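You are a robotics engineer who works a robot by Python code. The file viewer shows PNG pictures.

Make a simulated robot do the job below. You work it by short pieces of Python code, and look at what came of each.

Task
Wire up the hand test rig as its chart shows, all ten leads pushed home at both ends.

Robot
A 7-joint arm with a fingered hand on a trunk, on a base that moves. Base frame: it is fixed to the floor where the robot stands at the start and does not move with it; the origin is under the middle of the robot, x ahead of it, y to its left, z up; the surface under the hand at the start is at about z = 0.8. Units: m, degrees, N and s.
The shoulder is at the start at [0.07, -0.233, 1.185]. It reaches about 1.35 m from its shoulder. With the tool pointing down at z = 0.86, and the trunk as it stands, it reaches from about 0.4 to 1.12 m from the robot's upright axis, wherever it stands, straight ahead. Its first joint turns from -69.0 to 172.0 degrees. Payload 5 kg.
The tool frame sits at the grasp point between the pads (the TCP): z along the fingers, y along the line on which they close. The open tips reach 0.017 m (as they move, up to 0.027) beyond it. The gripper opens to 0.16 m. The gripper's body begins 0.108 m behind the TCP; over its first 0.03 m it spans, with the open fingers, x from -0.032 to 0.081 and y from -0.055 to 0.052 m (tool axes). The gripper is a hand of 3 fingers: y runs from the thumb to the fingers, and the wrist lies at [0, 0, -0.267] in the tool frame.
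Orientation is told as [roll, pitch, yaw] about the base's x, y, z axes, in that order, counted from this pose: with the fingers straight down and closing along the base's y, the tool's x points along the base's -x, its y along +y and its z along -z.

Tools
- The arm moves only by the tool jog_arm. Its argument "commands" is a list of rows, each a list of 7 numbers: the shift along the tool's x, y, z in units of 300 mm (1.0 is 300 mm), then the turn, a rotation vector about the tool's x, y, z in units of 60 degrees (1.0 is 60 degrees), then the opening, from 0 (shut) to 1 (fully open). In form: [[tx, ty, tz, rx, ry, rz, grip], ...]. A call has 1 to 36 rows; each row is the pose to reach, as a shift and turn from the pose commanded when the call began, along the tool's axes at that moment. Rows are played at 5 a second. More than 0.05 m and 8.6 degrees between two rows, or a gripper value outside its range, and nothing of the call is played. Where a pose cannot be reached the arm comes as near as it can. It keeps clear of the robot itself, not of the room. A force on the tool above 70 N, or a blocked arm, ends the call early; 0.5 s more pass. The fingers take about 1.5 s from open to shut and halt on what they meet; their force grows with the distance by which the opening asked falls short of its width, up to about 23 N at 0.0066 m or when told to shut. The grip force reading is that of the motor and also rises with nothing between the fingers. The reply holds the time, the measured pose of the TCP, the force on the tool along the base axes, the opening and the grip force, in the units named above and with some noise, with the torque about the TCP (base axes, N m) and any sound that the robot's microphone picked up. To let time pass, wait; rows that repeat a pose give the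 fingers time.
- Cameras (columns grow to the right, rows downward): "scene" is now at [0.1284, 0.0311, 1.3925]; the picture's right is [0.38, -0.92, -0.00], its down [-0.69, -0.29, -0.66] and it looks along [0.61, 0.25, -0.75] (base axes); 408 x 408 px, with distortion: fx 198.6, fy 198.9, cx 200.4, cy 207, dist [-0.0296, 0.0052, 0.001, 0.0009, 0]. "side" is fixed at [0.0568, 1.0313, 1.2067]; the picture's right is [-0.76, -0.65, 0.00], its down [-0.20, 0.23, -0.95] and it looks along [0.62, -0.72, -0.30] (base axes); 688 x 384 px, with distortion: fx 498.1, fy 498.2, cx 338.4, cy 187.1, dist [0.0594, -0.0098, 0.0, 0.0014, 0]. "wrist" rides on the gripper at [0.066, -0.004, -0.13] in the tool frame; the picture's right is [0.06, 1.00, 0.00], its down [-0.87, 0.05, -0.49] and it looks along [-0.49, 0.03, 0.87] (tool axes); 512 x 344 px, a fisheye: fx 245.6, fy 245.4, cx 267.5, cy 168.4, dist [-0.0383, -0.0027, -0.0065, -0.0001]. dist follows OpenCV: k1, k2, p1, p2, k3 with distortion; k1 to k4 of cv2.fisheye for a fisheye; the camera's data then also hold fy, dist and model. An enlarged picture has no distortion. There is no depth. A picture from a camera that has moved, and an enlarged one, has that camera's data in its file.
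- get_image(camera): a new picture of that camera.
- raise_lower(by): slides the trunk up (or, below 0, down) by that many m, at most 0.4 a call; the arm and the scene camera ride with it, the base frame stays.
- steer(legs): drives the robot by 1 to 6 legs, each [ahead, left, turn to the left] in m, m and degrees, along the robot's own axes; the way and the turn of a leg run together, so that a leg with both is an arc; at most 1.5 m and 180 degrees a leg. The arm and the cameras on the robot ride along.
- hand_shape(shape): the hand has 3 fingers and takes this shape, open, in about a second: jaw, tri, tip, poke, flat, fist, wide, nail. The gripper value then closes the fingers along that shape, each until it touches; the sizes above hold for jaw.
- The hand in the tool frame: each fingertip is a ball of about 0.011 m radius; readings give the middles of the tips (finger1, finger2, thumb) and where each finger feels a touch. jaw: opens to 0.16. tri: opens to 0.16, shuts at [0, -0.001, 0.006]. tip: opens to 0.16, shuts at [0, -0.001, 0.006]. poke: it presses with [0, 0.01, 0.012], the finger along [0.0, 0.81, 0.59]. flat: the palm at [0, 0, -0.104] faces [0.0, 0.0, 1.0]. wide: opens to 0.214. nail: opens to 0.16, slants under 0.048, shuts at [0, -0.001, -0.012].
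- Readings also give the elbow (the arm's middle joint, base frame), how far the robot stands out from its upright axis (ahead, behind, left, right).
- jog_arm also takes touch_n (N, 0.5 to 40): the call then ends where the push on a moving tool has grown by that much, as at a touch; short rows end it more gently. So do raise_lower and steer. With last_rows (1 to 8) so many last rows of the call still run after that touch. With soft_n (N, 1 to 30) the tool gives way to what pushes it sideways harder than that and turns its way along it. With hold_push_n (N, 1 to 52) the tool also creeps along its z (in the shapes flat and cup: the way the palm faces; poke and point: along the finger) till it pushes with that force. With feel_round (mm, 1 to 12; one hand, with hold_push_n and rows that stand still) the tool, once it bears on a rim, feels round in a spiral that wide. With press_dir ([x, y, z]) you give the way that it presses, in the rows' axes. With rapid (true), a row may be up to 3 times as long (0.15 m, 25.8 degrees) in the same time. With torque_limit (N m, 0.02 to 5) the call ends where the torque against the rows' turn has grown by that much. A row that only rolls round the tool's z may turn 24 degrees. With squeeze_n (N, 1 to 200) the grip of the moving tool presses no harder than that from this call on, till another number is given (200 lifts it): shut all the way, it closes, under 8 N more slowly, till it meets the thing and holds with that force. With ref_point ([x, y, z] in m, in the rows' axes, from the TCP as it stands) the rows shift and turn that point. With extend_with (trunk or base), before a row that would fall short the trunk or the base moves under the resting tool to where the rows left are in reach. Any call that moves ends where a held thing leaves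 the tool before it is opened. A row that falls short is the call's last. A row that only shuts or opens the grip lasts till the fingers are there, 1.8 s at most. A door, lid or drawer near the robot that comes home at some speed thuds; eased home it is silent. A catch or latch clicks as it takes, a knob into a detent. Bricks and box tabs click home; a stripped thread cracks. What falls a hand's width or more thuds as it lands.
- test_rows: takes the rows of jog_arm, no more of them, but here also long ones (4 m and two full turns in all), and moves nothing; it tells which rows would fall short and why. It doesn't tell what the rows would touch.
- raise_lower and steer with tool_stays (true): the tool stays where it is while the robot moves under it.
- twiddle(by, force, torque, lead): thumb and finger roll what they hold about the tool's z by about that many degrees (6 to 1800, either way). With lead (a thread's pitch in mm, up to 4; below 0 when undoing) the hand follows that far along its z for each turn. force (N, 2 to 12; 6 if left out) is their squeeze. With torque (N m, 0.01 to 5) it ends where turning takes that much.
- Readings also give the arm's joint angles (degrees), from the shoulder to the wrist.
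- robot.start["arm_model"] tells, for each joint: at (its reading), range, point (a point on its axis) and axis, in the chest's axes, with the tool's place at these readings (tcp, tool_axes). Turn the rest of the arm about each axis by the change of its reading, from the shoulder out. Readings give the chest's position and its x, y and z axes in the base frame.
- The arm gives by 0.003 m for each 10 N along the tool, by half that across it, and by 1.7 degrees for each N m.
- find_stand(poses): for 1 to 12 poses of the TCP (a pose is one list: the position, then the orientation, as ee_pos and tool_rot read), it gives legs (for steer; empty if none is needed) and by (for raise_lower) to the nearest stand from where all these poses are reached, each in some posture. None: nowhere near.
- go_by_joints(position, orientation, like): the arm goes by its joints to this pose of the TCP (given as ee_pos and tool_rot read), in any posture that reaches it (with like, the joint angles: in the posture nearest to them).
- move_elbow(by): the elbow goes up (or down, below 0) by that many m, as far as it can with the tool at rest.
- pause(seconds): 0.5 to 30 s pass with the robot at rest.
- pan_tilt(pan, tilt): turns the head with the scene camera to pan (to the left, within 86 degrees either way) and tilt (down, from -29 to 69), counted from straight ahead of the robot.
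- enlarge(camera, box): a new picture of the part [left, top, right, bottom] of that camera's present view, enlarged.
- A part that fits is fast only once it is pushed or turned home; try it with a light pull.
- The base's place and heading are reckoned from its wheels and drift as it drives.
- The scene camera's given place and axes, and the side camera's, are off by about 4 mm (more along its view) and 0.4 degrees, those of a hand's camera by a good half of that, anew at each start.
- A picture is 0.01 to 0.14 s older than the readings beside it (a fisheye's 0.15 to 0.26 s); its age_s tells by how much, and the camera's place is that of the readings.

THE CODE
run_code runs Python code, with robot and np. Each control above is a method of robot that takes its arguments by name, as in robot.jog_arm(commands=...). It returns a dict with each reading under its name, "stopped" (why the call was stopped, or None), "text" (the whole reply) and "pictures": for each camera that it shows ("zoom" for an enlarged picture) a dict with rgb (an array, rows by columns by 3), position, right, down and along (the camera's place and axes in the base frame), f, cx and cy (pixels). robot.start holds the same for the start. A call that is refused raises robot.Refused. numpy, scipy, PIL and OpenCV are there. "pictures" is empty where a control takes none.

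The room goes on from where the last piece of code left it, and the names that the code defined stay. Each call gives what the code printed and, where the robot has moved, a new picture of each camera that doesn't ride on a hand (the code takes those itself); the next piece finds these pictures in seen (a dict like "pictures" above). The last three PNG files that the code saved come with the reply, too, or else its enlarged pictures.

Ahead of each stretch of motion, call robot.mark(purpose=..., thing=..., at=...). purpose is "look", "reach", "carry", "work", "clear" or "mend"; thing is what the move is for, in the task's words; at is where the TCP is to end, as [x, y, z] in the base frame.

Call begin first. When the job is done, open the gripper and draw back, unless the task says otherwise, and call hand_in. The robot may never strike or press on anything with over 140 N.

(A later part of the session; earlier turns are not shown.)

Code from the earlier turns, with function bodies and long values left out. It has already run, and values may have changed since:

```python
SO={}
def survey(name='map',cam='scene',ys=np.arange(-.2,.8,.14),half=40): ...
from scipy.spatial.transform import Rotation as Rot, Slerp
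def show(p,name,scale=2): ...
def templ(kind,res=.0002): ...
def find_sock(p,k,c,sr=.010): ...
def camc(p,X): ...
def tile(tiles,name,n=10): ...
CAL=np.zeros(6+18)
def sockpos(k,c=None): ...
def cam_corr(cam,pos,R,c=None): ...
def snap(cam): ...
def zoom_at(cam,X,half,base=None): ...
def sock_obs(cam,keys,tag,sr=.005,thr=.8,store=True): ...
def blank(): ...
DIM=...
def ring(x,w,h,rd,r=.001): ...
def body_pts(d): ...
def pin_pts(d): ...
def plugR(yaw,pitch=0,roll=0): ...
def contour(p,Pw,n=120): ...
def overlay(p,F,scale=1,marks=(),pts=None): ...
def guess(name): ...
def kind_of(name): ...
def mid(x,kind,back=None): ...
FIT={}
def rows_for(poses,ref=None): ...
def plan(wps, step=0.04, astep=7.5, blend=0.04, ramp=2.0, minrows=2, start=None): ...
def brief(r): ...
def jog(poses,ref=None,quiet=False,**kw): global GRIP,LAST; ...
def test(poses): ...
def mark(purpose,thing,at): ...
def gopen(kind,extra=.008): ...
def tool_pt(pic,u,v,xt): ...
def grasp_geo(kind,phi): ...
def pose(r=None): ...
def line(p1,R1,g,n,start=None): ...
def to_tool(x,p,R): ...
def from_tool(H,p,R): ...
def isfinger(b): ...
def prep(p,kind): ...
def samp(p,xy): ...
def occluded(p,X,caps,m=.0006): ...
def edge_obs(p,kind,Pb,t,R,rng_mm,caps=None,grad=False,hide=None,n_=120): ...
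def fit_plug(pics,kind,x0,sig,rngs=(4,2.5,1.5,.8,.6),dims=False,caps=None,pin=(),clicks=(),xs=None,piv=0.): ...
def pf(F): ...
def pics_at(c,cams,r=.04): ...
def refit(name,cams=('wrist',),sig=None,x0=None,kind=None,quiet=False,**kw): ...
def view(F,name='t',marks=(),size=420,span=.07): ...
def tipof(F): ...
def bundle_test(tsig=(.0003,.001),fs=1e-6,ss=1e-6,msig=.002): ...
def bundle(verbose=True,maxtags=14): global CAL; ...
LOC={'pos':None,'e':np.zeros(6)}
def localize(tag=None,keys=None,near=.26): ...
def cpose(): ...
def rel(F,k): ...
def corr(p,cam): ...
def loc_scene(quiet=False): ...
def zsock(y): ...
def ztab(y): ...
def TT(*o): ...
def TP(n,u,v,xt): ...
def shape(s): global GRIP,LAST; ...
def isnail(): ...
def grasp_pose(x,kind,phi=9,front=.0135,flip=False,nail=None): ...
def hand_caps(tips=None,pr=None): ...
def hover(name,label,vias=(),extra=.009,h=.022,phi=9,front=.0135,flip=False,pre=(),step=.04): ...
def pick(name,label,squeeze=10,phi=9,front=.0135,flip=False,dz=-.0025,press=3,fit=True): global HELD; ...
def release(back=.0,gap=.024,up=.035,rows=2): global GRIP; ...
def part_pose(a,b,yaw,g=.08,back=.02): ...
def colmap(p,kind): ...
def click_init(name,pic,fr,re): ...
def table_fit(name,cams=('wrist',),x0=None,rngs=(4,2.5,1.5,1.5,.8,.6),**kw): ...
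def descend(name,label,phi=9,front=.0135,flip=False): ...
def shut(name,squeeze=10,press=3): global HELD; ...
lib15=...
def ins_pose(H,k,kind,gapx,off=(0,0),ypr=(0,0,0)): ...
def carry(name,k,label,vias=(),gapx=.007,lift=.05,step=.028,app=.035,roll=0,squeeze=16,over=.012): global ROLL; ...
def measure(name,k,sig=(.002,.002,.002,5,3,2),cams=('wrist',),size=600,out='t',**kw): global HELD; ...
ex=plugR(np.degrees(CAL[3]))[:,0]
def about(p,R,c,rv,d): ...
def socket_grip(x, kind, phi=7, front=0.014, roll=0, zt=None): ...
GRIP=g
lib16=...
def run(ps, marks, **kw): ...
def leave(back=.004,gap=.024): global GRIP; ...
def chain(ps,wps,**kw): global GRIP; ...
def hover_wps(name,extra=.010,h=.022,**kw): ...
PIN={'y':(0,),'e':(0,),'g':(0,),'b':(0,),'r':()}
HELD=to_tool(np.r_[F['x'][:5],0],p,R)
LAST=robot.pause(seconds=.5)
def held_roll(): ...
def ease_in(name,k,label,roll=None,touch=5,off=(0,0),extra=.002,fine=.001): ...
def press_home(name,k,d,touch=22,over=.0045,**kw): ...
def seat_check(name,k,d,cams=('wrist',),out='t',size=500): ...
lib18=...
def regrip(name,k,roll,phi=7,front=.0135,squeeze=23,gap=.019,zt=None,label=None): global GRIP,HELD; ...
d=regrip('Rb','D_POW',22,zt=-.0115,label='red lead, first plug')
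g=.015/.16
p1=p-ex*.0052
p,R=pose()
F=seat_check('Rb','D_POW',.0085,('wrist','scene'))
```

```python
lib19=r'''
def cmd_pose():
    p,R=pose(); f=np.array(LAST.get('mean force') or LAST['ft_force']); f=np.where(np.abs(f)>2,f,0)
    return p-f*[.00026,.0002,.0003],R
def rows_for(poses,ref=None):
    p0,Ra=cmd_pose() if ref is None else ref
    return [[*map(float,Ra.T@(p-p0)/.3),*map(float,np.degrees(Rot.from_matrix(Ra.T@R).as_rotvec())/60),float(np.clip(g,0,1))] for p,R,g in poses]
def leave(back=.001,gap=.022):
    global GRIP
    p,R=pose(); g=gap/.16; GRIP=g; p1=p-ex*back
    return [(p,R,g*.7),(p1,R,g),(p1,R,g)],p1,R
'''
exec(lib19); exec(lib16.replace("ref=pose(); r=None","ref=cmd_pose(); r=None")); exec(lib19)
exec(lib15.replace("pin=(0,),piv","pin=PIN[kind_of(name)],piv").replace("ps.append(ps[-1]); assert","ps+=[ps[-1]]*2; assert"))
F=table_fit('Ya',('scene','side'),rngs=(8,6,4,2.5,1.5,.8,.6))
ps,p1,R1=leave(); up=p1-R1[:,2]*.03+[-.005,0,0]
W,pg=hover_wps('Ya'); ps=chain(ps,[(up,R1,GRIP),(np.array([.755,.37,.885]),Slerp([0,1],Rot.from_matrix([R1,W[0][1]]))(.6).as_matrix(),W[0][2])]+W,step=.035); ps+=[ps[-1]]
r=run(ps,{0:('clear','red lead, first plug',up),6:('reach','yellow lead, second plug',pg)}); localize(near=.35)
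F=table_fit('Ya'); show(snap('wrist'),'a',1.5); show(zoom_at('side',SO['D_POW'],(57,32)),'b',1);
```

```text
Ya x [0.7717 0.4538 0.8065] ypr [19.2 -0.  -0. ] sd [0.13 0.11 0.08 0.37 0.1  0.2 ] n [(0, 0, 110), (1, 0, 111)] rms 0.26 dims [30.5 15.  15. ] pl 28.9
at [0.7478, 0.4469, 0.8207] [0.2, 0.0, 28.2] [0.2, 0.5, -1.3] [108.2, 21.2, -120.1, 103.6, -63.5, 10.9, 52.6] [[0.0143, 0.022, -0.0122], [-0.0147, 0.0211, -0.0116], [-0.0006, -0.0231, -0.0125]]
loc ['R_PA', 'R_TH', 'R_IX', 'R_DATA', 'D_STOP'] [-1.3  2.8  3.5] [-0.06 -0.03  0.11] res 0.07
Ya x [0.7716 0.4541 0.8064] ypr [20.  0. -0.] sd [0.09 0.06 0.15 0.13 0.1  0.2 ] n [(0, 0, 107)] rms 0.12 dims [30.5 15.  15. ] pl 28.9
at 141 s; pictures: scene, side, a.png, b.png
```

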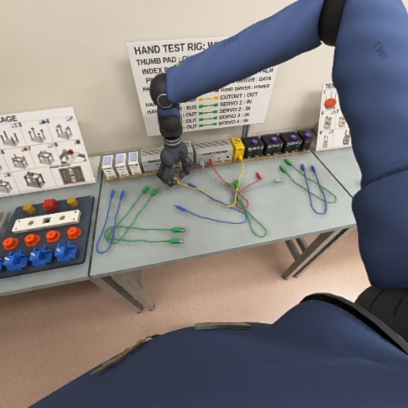

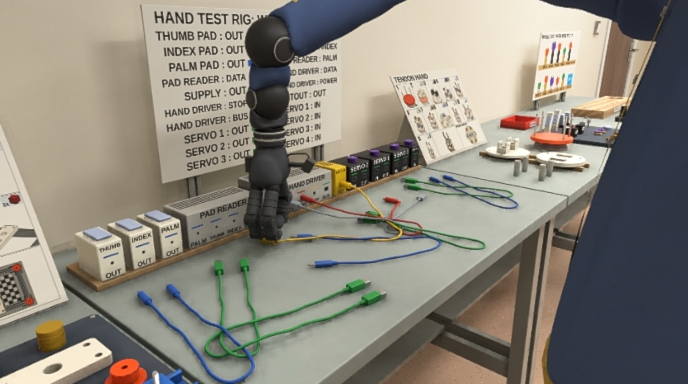

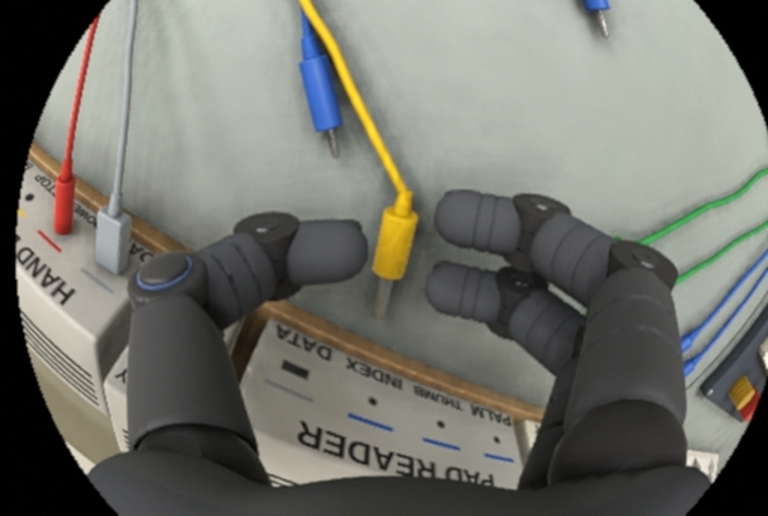

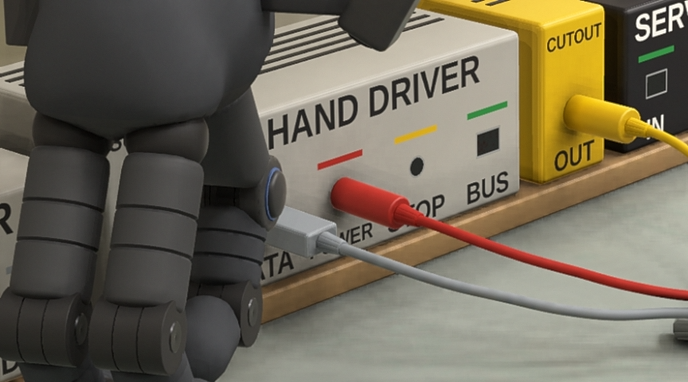

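```python
LOC['pos']=None
x0=descend('Ya','yellow lead, second plug'); localize(near=.35); F=table_fit('Ya',x0=x0)
F=shut('Ya'); p,R=pose(); HELD=to_tool(np.r_[F['x'][:5],0],p,R)
if LAST['grasp_force']>7.5 and LAST['finger_gap']>.004:
    r=carry('Ya','D_STOP','yellow lead, second plug, to HAND DRIVER STOP',vias=[(.715,.36,.885),(.715,.28,.875)],lift=.06,roll=12,squeeze=16,gapx=.007,over=.012,app=.03)
    loc_scene(); F=measure('Ya','D_STOP',size=600,sig=(.002,.002,.002,5,4,.1),cams=('wrist','scene'))
```

```text
down [-1.1  3.6  0.6] [0.5, 0.2, 1.9] [[0.0191, 0.0179, -0.0006], None, None] True
loc ['R_PA', 'R_TH', 'R_IX', 'R_DATA'] [-0.  -0.1 -1.1] [-0.    0.04 -0.03] res 0.03
Ya x [0.7713 0.4542 0.8067] ypr [20.  0. -0.] sd [0.09 0.06 0.14 0.13 0.1  0.2 ] n [(0, 0, 109)] rms 0.13 dims [30.5 15.  15. ] pl 28.9
  ee_pos: [0.7474, 0.4482, 0.7975] | tool_rot: [0.0, -0.4, 29.1] | ft_force: [-1.0, -0.1, 2.1] | mean force: [-0.42, -0.17, 2.05] | torque: [0.03, 0.0, 0.01] | finger_gap: 0.008 | grasp_force: 10.2 | fingertips: [[0.0145, 0.013, -0.012], [-0.0148, 0.0124, -0.0117], [0.0002, -0.0167, -0.0138]] | touch: [[0.0123, 0.0044, -0.0087], [-0.0139, 0.0061, -0.0085], [-0.0024, -0.0078, -0.0108]] | joint angles: [106.4, 20.9, -120.5, 103.2, -62.7, 8.9, 51.5] | joints allow a turn about the tool's z of: [120.0, -230.0]
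Ya x [0.7737 0.4547 0.8072] ypr [19.1  0.3 -0.2] sd [0.21 0.11 0.28 0.1  0.34 1.88] n [(0, 0, 52), (0, 1, 41)] rms 0.11 dims [30.5 15.  15. ] pl 28.9
in tool [-25.7801  -6.6726  -8.5112] yaw -10.2
  ee_pos: [0.7609, 0.2476, 0.832] | tool_rot: [11.5, -2.1, 9.8] | ft_force: [-0.4, 0.3, -0.1] | mean force: [0.15, -0.38, 0.01] | torque: [0.03, -0.02, 0.03] | finger_gap: 0.0065 | grasp_force: 11.4 | fingertips: [[0.0145, 0.013, -0.012], [-0.0148, 0.0124, -0.0117], [0.0002, -0.016, -0.014]] | touch: [[0.0124, 0.0046, -0.0096], [-0.0136, 0.0052, -0.0098], [-0.0016, -0.0077, -0.0113]] | joint angles: [109.1, 45.5, -121.2, 105.6, -59.7, 14.0, 49.9] | joints allow a turn about the tool's z of: [120.0, -230.0]
scene loc 16 [-0.1 -0.3  0.1] [ 0.02 -0.    0.01] res 0.28
loc ['D_STOP', 'D_BUS', 'S2I', 'S2O'] [-0.1  0.6 -0.1] [0.07 0.01 0.04] res 0.06
Ya x [0.7876 0.243  0.8384] ypr [ 0.3 -0.2 11.6] sd [0.21 0.09 0.25 0.16 0.34 0.1 ] n [(0, 0, 43), (0, 1, 41), (1, 0, 16)] rms 0.18 dims [30.5 15.  15. ] pl 28.9
tip-D_STOP [-8.92 -0.07 -0.46] mm, ypr [-0.  -0.2 11.6] in tool [-25.8596  -6.4952  -8.1146]
at 151 s; pictures: scene, side, t.png
```

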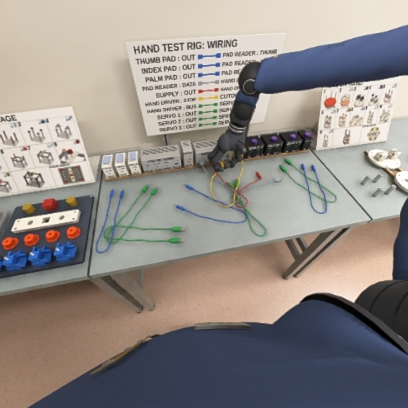

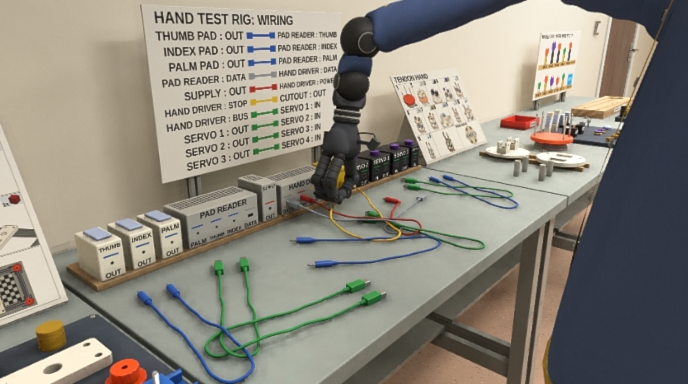

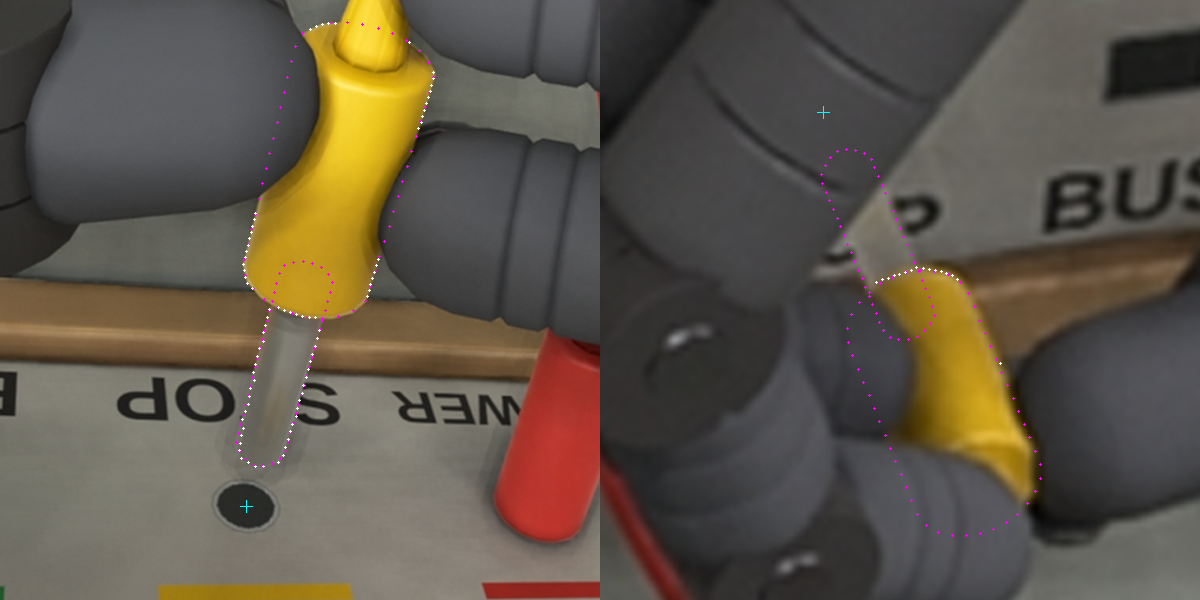

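```python
r,d=ease_in('Ya','D_STOP','yellow lead, second plug, into HAND DRIVER STOP',touch=6)
if d>.010:
    ok=press_home('Ya','D_STOP',d,touch=24,over=.005,squeeze_n=22); p,R=pose(); d=(from_tool(HELD,p,R)[:3]-SO['D_STOP'])@ex+DIM['y']['pl']; print(ok,d)
F=seat_check('Ya','D_STOP',min(d,.0289),('wrist','scene')); loc_scene(); MAP=survey(ys=np.arange(-.15,.8,.14))
```

```text
ee_pos: [0.788, 0.2476, 0.8323] | tool_rot: [11.5, -2.1, 9.8] | ft_force: [2.0, -1.0, -0.6] | torque: [0.02, 0.02, 0.02] | finger_gap: 0.0058 | grasp_force: 16.3 | fingertips: [[0.0152, 0.0122, -0.0121], [-0.0148, 0.0124, -0.0117], [0.0002, -0.016, -0.014]] | touch: [[0.0119, 0.0048, -0.0093], [-0.0141, 0.005, -0.0098], [-0.0009, -0.0071, -0.0117]] | joint angles: [108.7, 43.6, -121.4, 101.5, -59.4, 15.5, 48.2] | joints allow a turn about the tool's z of: [130.0, -220.0] | stopped in row 13: the force on the tool changed by as much as was asked; the commanded pose now lies on the row's line, as far along as the tool got
depth by pose 19.5 of 28.9
  ee_pos: [0.7994, 0.2461, 0.833] | tool_rot: [11.5, -2.1, 9.8] | ft_force: [-10.9, -0.3, 1.1] | torque: [-0.02, -0.1, -0.01] | finger_gap: 0.0045 | grasp_force: 22.1 | fingertips: [[0.0152, 0.0122, -0.0121], [-0.0148, 0.0126, -0.0111], [0.0003, -0.0145, -0.0142]] | touch: [[0.0127, 0.0044, -0.0094], [-0.0138, 0.0053, -0.0089], [-0.0017, -0.0066, -0.0095]] | joint angles: [108.2, 42.8, -121.2, 99.5, -59.5, 16.2, 47.2] | joints allow a turn about the tool's z of: [130.0, -220.0] | heard: snap
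True 0.031217864174199045
loc ['R_IX', 'S2I'] [-0.6  0.7 -0.8] [0.05 0.05 0.05] res 0.02
Ya x [0.8262 0.2436 0.8385] ypr [ 0.7 -0.6 11.7] sd [0.26 0.08 0.21 0.63 1.31 0.1 ] n [(0, 0, 45), (1, 0, 20)] rms 0.14 dims [30.5 15.  15. ] pl 28.9
tip-D_STOP [29.67  0.56 -0.53] mm, ypr [ 0.5 -0.6 11.7] in tool [-25.1706  -5.7938  -7.5169]
scene loc 15 [-0.1 -0.4  0.1] [ 0.02 -0.01  0.02] res 0.32
at 157 s; pictures: scene, side, t.png, map.png
```

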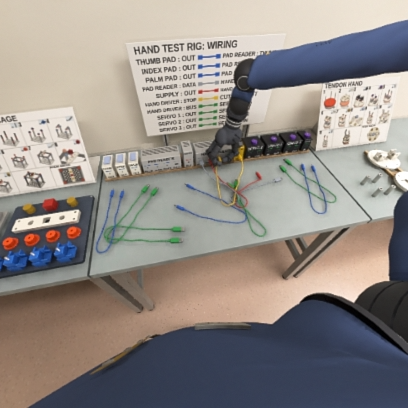

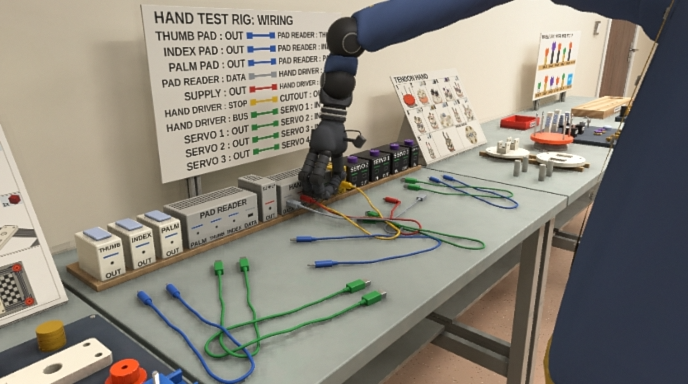

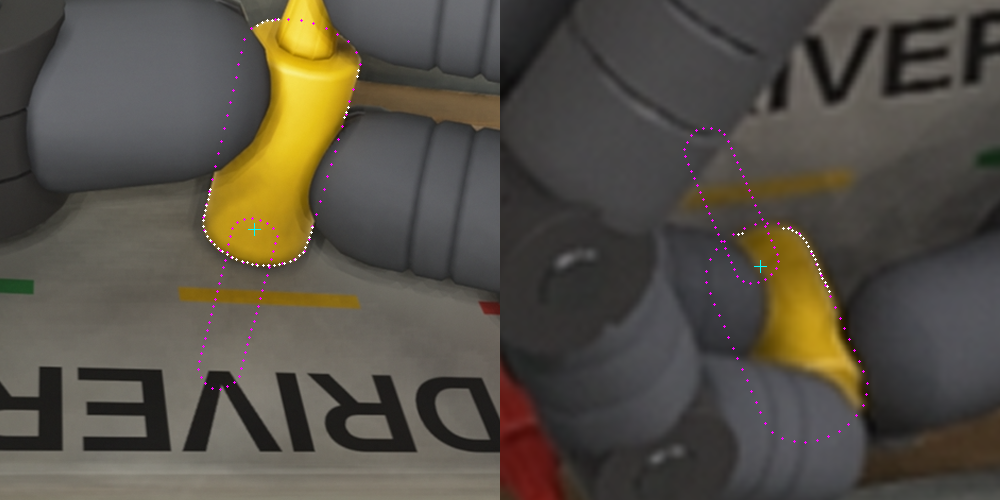

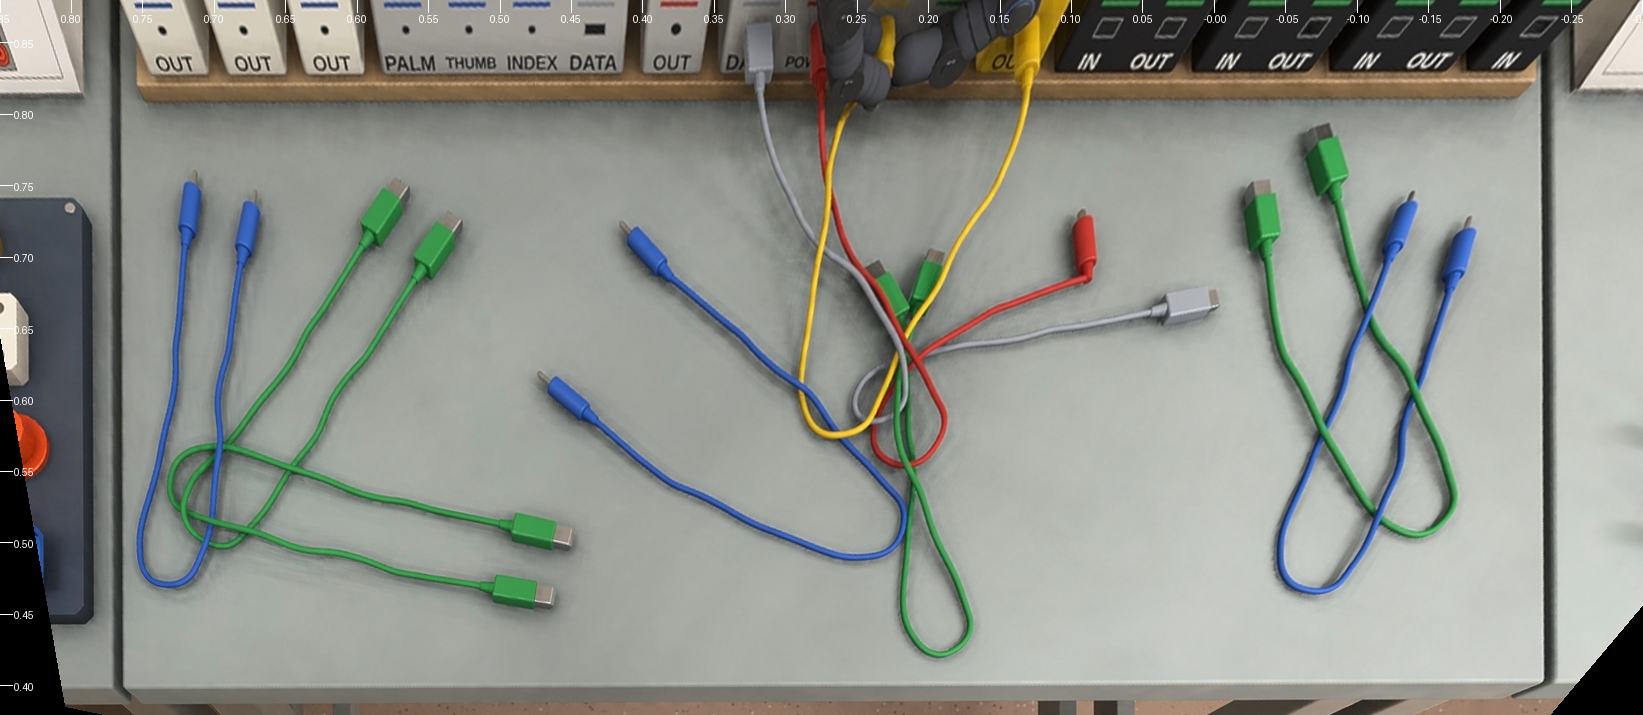

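```python
show(zoom_at('side',[.635,.21,.81],(57,32)),'a',2); show(zoom_at('scene',[.62,.21,.81],34),'b',3); show(snap('wrist'),'c',2);
```

```text
at 157 s; pictures: a.png, b.png, c.png
```

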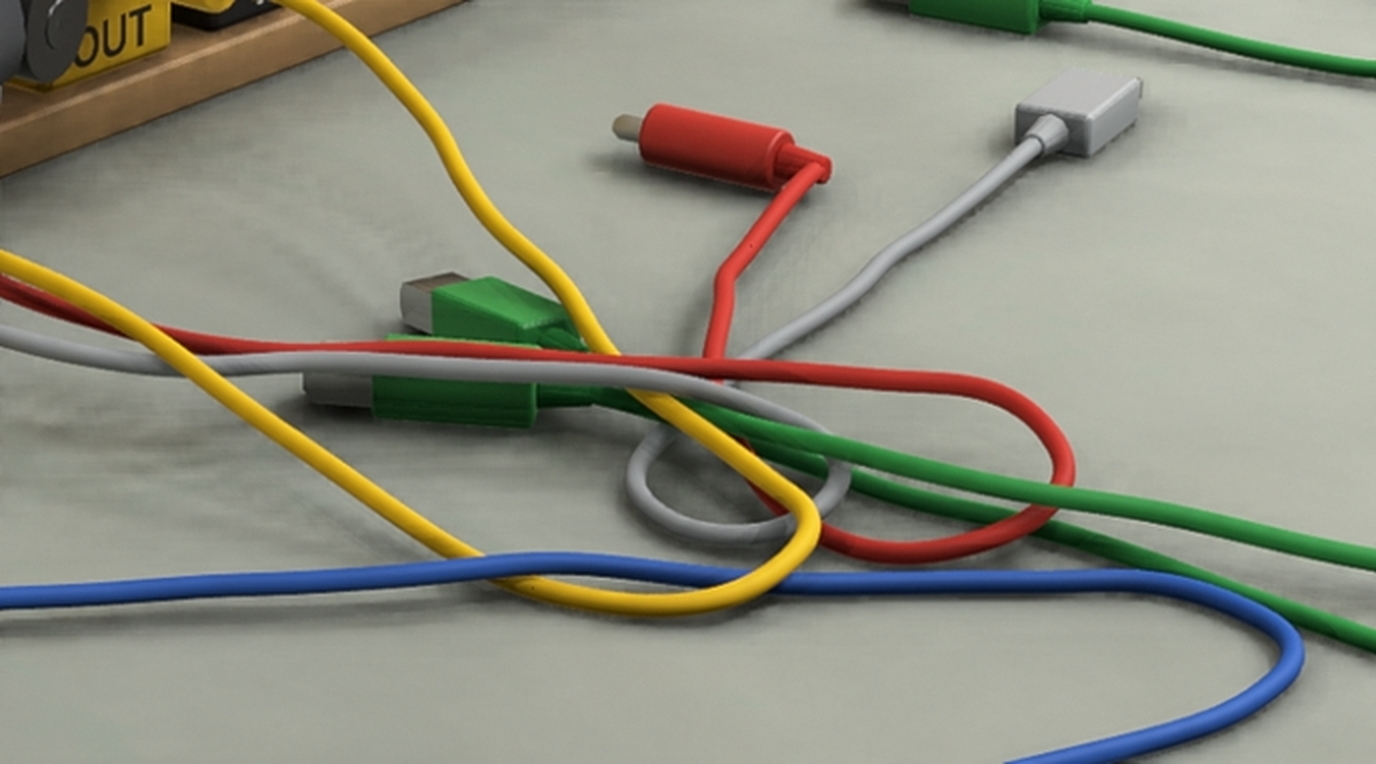

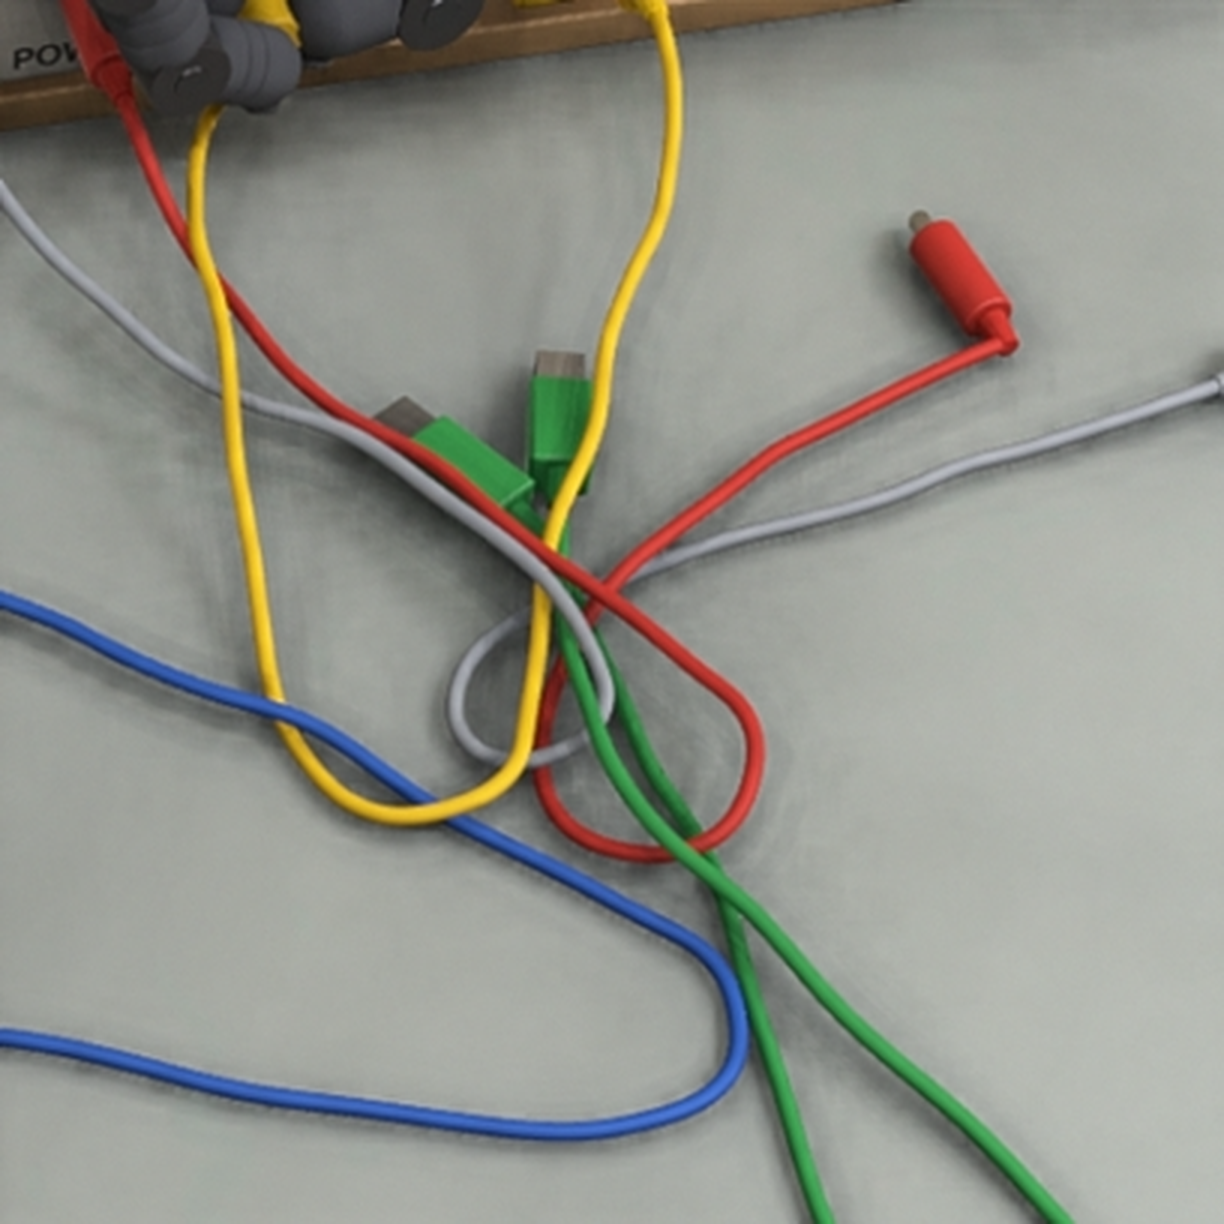

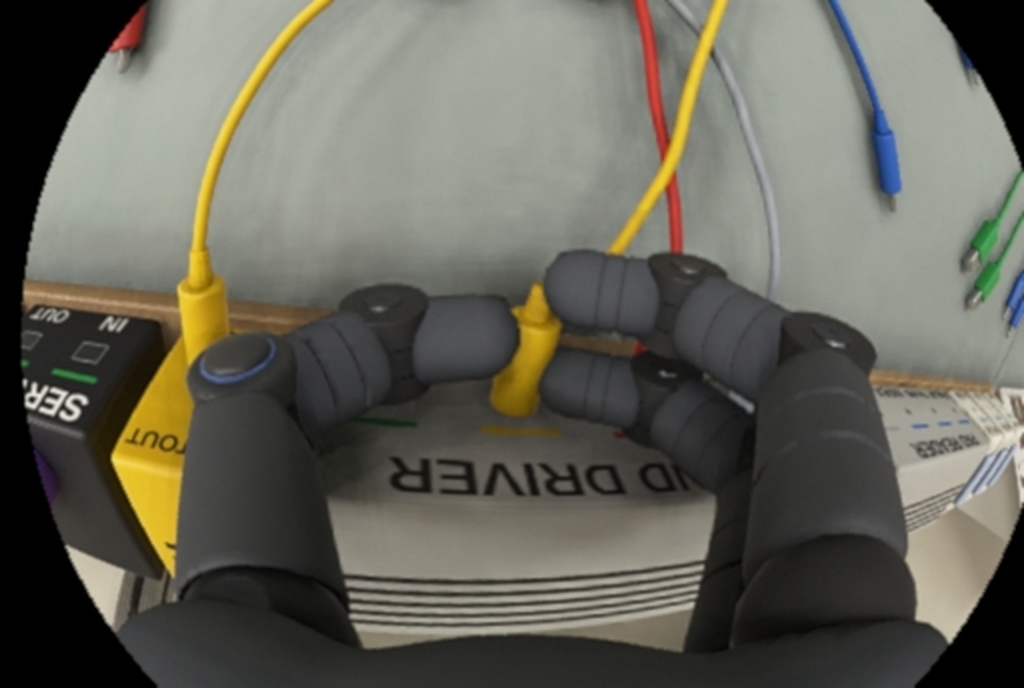

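```python
F=table_fit('Ea',('scene','side'))
ps,p1,R1=leave(); up=p1-R1[:,2]*.035+[-.005,0,0]
W,pg=hover_wps('Ea',phi=4,front=.011,extra=.008); ps=chain(ps,[(up,R1,GRIP),(np.array([.72,.12,.885]),Slerp([0,1],Rot.from_matrix([R1,W[0][1]]))(.5).as_matrix(),W[0][2])]+W,step=.035); ps+=[ps[-1]]*2
r=run(ps,{0:('clear','yellow lead, second plug',up),6:('reach','grey lead, second plug',pg)}); localize(near=.35)
F=table_fit('Ea'); view(F); show(snap('wrist'),'a',1.5); show(zoom_at('side',SO['D_POW'],(57,32)),'b',1);
```

```text
Ea x [0.6738 0.002  0.8031] ypr [-80.2   0.1   0. ] sd [0.17 0.17 0.12 0.42 0.1  0.2 ] n [(0, 0, 115), (1, 0, 118)] rms 0.53 dims [29.7 16.9 10. ] pl 8.4
at [0.6685, 0.0243, 0.8211] [0.2, -0.2, -75.9] [0.0, 0.4, -0.6] [112.3, 63.3, -123.2, 111.8, -74.3, 3.8, 122.4] [[0.015, 0.0218, -0.0117], [-0.0139, 0.0225, -0.0118], [0.0007, -0.0222, -0.0133]]
loc ['S2I', 'S2O'] [-0.3 -1.6 -1.1] [-0.05  0.07 -0.07] res 0.06
Ea x [0.674  0.0025 0.8034] ypr [-79.8  -0.   -0.2] sd [0.04 0.08 0.15 0.13 0.1  0.17] n [(0, 0, 111)] rms 0.38 dims [29.7 16.9 10. ] pl 8.4
at 163 s; pictures: scene, side, t.png, a.png, b.png
```

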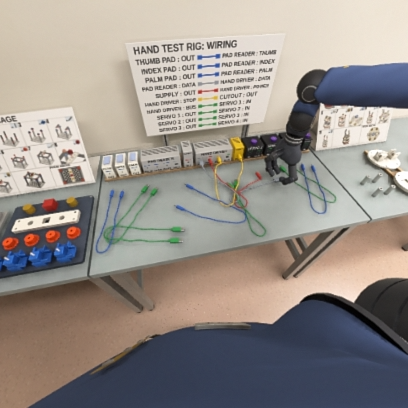

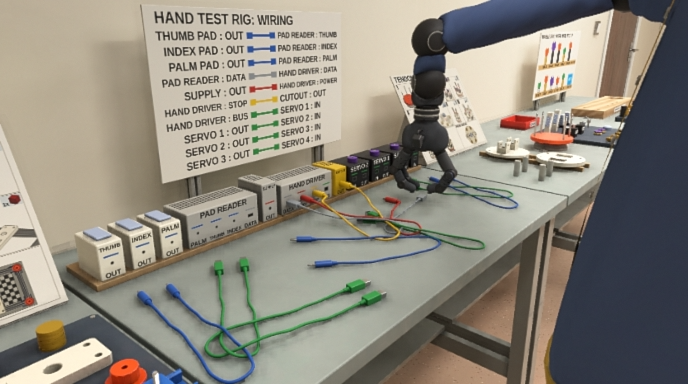

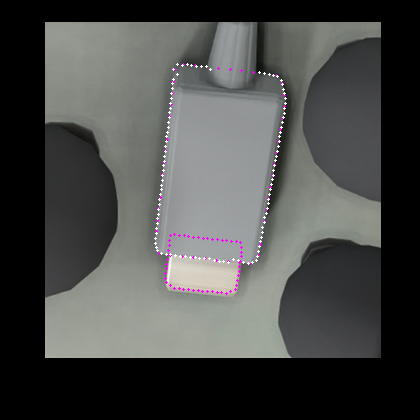

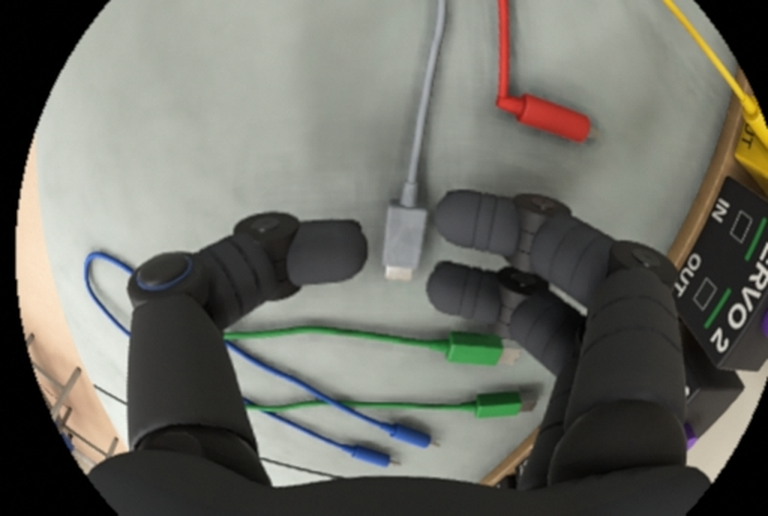

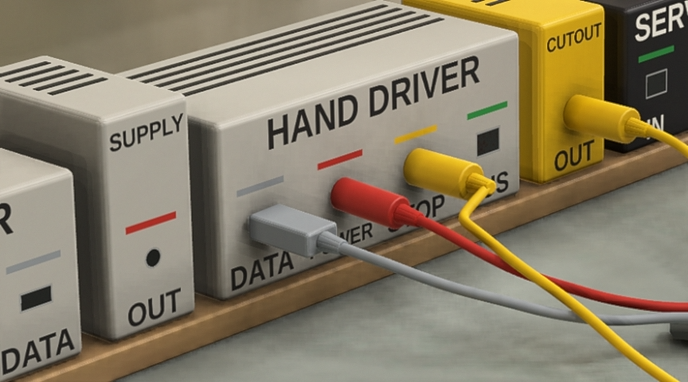

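```python
import inspect
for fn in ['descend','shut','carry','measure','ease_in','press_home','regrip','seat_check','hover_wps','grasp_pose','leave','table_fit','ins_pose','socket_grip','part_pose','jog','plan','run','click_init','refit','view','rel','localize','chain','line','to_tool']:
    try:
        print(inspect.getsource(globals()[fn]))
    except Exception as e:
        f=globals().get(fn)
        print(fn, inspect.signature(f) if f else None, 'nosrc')
print(pose())
```

```text
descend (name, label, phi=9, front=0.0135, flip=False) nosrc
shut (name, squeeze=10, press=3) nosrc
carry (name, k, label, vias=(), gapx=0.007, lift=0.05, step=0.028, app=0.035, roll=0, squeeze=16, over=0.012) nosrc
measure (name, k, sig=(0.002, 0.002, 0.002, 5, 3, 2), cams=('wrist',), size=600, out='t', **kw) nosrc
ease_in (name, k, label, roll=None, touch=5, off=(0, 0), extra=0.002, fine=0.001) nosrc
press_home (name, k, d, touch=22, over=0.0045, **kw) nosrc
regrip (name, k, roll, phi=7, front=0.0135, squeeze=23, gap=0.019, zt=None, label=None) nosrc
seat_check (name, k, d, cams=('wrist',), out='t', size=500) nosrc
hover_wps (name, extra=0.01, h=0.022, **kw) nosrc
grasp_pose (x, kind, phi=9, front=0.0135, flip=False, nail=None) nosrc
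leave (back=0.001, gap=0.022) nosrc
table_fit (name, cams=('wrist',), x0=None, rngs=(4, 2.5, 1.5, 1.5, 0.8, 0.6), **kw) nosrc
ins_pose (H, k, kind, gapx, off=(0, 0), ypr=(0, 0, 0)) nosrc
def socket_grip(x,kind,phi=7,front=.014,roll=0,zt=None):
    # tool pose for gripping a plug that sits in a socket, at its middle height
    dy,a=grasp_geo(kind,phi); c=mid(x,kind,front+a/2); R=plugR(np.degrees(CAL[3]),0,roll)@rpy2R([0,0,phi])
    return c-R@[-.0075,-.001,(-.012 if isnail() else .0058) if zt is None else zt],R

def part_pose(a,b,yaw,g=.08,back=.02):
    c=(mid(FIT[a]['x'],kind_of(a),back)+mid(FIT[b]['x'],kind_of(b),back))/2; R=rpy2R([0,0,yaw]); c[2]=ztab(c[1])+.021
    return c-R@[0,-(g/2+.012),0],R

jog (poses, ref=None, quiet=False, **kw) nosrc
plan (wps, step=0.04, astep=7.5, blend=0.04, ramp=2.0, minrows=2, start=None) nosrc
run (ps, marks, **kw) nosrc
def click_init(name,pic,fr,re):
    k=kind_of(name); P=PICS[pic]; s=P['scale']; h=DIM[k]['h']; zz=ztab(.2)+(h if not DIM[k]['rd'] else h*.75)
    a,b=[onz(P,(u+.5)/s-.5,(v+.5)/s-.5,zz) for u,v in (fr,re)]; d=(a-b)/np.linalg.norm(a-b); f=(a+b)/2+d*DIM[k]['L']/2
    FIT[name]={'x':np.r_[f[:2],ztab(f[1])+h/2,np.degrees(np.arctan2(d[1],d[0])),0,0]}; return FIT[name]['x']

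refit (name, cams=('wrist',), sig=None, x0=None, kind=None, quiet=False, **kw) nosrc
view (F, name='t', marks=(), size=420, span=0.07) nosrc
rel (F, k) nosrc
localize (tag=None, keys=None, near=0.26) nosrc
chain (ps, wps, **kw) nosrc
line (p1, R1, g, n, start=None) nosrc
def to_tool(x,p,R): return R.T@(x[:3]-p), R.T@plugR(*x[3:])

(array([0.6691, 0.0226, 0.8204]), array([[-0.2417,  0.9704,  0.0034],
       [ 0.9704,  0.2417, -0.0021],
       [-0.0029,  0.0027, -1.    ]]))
at 163 s; pictures: none, as the robot has not moved
```

```python
import dis
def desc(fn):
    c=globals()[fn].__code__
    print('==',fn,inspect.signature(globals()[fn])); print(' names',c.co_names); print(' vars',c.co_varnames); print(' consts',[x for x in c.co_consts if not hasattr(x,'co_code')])
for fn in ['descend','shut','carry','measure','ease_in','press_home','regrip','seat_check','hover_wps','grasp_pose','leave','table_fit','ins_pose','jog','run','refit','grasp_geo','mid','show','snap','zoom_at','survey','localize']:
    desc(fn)
print(DIM,PIN); print(CAL)
p=snap('wrist'); show(p,'w',2)
```

```text
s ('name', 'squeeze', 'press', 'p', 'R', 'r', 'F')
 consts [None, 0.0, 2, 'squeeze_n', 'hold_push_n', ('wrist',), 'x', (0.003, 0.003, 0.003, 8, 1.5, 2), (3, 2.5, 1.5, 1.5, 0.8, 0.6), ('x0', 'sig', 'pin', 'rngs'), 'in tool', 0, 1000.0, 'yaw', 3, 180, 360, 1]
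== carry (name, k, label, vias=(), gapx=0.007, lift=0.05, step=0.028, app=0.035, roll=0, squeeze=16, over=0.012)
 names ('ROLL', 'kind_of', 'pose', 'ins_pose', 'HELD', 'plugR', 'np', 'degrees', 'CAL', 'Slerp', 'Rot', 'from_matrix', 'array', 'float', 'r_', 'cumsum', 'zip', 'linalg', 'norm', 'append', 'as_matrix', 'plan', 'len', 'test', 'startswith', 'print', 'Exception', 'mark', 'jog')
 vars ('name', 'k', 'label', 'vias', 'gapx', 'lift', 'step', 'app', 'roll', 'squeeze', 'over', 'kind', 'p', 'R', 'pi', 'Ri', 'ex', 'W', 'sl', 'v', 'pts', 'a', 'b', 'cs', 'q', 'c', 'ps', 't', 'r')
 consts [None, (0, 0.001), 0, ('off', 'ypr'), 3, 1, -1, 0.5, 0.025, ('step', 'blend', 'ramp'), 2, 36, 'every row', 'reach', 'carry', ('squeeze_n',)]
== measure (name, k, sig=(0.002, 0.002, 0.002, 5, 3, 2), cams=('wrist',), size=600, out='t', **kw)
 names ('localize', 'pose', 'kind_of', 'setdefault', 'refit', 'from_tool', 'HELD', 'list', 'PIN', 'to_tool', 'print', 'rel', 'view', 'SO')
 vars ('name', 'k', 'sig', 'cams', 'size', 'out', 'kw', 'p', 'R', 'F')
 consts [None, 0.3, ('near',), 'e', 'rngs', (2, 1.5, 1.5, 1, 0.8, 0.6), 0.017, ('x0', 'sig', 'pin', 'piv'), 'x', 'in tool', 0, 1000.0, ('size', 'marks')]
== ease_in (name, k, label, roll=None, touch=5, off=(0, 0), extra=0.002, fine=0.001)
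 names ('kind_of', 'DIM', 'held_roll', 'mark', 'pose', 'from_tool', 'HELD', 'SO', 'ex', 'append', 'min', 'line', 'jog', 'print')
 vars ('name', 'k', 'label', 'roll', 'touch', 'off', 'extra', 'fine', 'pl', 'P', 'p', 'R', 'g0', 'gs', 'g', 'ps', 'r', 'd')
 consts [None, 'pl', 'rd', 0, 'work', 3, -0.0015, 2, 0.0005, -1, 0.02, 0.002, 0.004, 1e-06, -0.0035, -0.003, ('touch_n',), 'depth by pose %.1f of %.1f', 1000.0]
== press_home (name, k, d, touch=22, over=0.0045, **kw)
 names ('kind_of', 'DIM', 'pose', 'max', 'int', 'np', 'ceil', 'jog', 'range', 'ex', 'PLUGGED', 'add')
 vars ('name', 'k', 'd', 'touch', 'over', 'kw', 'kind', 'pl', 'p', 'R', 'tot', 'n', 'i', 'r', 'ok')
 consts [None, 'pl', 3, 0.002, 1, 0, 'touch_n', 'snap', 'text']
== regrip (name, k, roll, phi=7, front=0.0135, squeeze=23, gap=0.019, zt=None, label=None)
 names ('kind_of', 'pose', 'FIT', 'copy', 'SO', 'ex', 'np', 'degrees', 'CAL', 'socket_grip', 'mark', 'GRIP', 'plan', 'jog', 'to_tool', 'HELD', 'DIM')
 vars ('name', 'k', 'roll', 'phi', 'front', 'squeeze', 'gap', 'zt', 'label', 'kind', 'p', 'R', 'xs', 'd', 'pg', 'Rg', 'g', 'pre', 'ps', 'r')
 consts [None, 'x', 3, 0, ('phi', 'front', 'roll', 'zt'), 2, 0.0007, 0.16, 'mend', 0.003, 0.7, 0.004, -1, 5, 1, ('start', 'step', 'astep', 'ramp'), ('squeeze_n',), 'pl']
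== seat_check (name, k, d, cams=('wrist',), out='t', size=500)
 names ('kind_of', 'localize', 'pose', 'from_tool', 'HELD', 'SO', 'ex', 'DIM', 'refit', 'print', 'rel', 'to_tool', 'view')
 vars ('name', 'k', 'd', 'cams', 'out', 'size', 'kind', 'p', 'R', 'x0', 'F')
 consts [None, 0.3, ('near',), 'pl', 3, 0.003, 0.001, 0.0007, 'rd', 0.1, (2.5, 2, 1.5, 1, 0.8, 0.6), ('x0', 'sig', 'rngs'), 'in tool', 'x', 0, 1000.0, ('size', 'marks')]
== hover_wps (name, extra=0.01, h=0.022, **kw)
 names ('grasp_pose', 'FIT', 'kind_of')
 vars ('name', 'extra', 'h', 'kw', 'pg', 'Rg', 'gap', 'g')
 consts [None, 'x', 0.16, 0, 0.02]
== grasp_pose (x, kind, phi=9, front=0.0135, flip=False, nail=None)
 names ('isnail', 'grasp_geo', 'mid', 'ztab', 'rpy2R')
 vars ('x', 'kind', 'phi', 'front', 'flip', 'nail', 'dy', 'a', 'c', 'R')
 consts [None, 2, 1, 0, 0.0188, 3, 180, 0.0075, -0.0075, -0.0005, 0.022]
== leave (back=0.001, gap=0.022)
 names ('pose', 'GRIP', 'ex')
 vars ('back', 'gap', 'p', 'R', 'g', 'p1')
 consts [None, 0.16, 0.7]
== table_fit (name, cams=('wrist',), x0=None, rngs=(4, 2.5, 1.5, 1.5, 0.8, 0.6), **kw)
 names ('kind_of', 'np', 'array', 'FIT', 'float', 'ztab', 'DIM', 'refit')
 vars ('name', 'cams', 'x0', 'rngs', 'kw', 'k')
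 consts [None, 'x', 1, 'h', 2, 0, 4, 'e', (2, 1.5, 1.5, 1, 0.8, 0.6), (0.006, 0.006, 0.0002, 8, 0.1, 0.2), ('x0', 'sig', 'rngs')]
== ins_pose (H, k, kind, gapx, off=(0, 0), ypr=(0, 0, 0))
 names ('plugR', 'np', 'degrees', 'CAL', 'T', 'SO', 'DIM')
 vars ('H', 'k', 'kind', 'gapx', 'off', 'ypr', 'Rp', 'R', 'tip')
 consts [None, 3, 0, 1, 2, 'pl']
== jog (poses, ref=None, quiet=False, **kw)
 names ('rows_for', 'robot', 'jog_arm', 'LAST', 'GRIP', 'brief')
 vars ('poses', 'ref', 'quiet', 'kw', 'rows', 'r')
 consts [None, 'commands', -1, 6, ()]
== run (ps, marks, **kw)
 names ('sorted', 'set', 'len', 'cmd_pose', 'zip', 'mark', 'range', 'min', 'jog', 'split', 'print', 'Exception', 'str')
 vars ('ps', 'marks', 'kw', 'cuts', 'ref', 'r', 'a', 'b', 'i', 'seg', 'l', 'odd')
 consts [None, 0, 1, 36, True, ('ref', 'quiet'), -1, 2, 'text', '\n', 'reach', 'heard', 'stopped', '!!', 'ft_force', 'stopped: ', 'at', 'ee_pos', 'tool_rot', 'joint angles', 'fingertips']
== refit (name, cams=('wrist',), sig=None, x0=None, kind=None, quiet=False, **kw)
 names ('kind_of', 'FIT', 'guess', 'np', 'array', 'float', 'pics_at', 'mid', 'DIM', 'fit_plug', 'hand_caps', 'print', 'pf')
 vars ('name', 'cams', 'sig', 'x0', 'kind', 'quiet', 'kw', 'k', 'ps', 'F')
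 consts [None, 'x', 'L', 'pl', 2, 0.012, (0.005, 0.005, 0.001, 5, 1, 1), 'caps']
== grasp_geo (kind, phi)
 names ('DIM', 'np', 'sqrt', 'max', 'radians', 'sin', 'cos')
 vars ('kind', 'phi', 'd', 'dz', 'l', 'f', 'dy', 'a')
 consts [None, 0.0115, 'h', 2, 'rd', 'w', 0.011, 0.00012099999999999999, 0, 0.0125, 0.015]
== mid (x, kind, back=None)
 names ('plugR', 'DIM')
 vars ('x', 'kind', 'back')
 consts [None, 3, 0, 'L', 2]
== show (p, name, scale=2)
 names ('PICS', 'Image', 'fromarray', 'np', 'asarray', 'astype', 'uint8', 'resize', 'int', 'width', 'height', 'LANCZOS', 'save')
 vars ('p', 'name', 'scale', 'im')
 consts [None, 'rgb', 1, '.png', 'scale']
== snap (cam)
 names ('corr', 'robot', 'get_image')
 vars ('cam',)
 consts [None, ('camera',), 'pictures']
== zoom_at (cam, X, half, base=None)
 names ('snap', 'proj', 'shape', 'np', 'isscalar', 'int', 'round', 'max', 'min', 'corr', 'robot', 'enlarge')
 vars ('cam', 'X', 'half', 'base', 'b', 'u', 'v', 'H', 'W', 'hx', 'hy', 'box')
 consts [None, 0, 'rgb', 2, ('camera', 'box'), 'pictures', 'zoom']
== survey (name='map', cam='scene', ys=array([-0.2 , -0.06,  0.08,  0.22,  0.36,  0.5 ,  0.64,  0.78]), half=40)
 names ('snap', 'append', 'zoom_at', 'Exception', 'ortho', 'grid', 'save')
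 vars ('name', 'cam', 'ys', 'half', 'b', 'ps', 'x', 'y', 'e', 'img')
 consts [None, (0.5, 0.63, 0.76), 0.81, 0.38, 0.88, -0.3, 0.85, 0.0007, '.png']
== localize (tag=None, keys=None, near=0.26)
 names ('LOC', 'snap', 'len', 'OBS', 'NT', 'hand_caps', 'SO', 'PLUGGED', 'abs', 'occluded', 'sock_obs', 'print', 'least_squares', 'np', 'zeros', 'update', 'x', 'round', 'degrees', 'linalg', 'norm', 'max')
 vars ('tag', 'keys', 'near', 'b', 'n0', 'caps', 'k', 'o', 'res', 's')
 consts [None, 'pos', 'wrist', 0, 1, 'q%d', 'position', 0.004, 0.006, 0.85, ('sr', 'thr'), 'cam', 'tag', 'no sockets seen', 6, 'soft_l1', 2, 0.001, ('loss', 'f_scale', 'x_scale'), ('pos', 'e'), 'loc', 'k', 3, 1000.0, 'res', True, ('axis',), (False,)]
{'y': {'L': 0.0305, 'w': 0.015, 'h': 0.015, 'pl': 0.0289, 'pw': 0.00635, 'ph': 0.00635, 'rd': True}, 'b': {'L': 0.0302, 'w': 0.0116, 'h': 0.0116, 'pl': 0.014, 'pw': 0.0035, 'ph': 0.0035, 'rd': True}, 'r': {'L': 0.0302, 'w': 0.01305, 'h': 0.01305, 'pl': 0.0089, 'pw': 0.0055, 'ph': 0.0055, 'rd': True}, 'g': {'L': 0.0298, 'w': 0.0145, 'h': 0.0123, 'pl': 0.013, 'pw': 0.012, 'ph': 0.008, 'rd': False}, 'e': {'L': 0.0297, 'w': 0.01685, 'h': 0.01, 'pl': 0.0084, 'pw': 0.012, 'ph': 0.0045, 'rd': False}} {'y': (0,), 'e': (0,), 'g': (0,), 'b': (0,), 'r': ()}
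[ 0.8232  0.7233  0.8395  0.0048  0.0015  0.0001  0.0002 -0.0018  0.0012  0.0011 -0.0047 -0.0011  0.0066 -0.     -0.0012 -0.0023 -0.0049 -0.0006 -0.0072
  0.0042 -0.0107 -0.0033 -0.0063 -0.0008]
at 163 s; pictures: w.png
```

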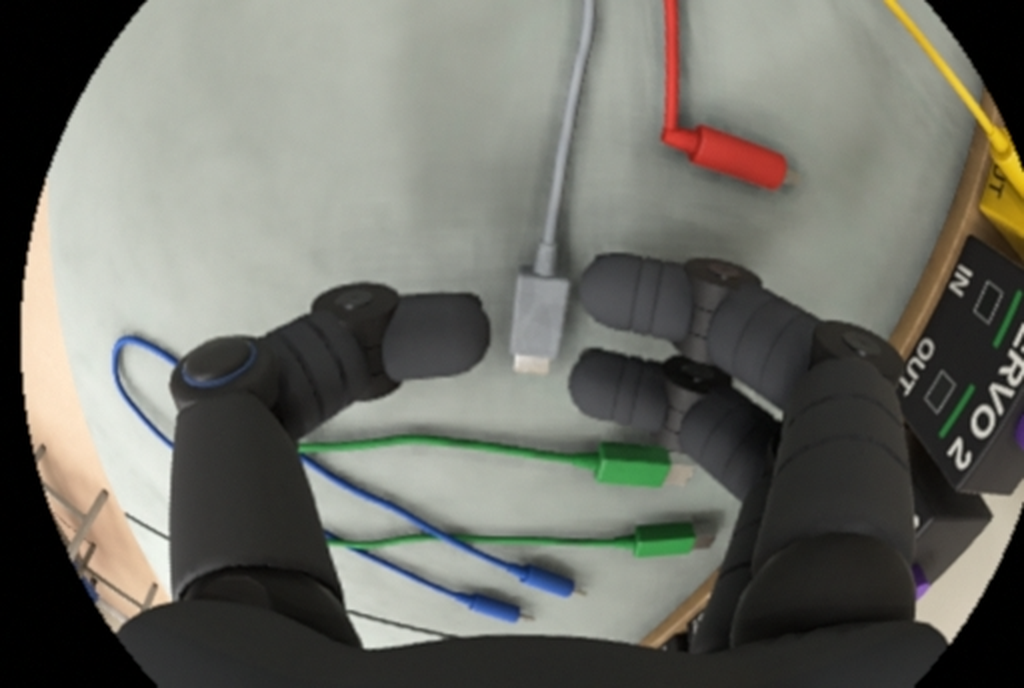

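```python
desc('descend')
survey(ys=np.arange(-.15,.8,.14))
show(snap('scene'),'s',2.5)
print(FIT['Ea']['x'])
```

```text
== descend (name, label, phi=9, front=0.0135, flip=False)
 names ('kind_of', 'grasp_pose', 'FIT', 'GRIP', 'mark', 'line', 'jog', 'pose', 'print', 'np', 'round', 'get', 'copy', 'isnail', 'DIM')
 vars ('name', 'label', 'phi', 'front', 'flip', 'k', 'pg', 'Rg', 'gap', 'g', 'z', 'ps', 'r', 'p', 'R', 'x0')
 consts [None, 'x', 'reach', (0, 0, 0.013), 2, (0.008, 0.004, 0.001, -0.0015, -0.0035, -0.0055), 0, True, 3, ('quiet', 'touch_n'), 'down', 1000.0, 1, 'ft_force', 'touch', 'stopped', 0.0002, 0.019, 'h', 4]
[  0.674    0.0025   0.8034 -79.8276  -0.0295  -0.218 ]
at 163 s; pictures: map.png, s.png
```

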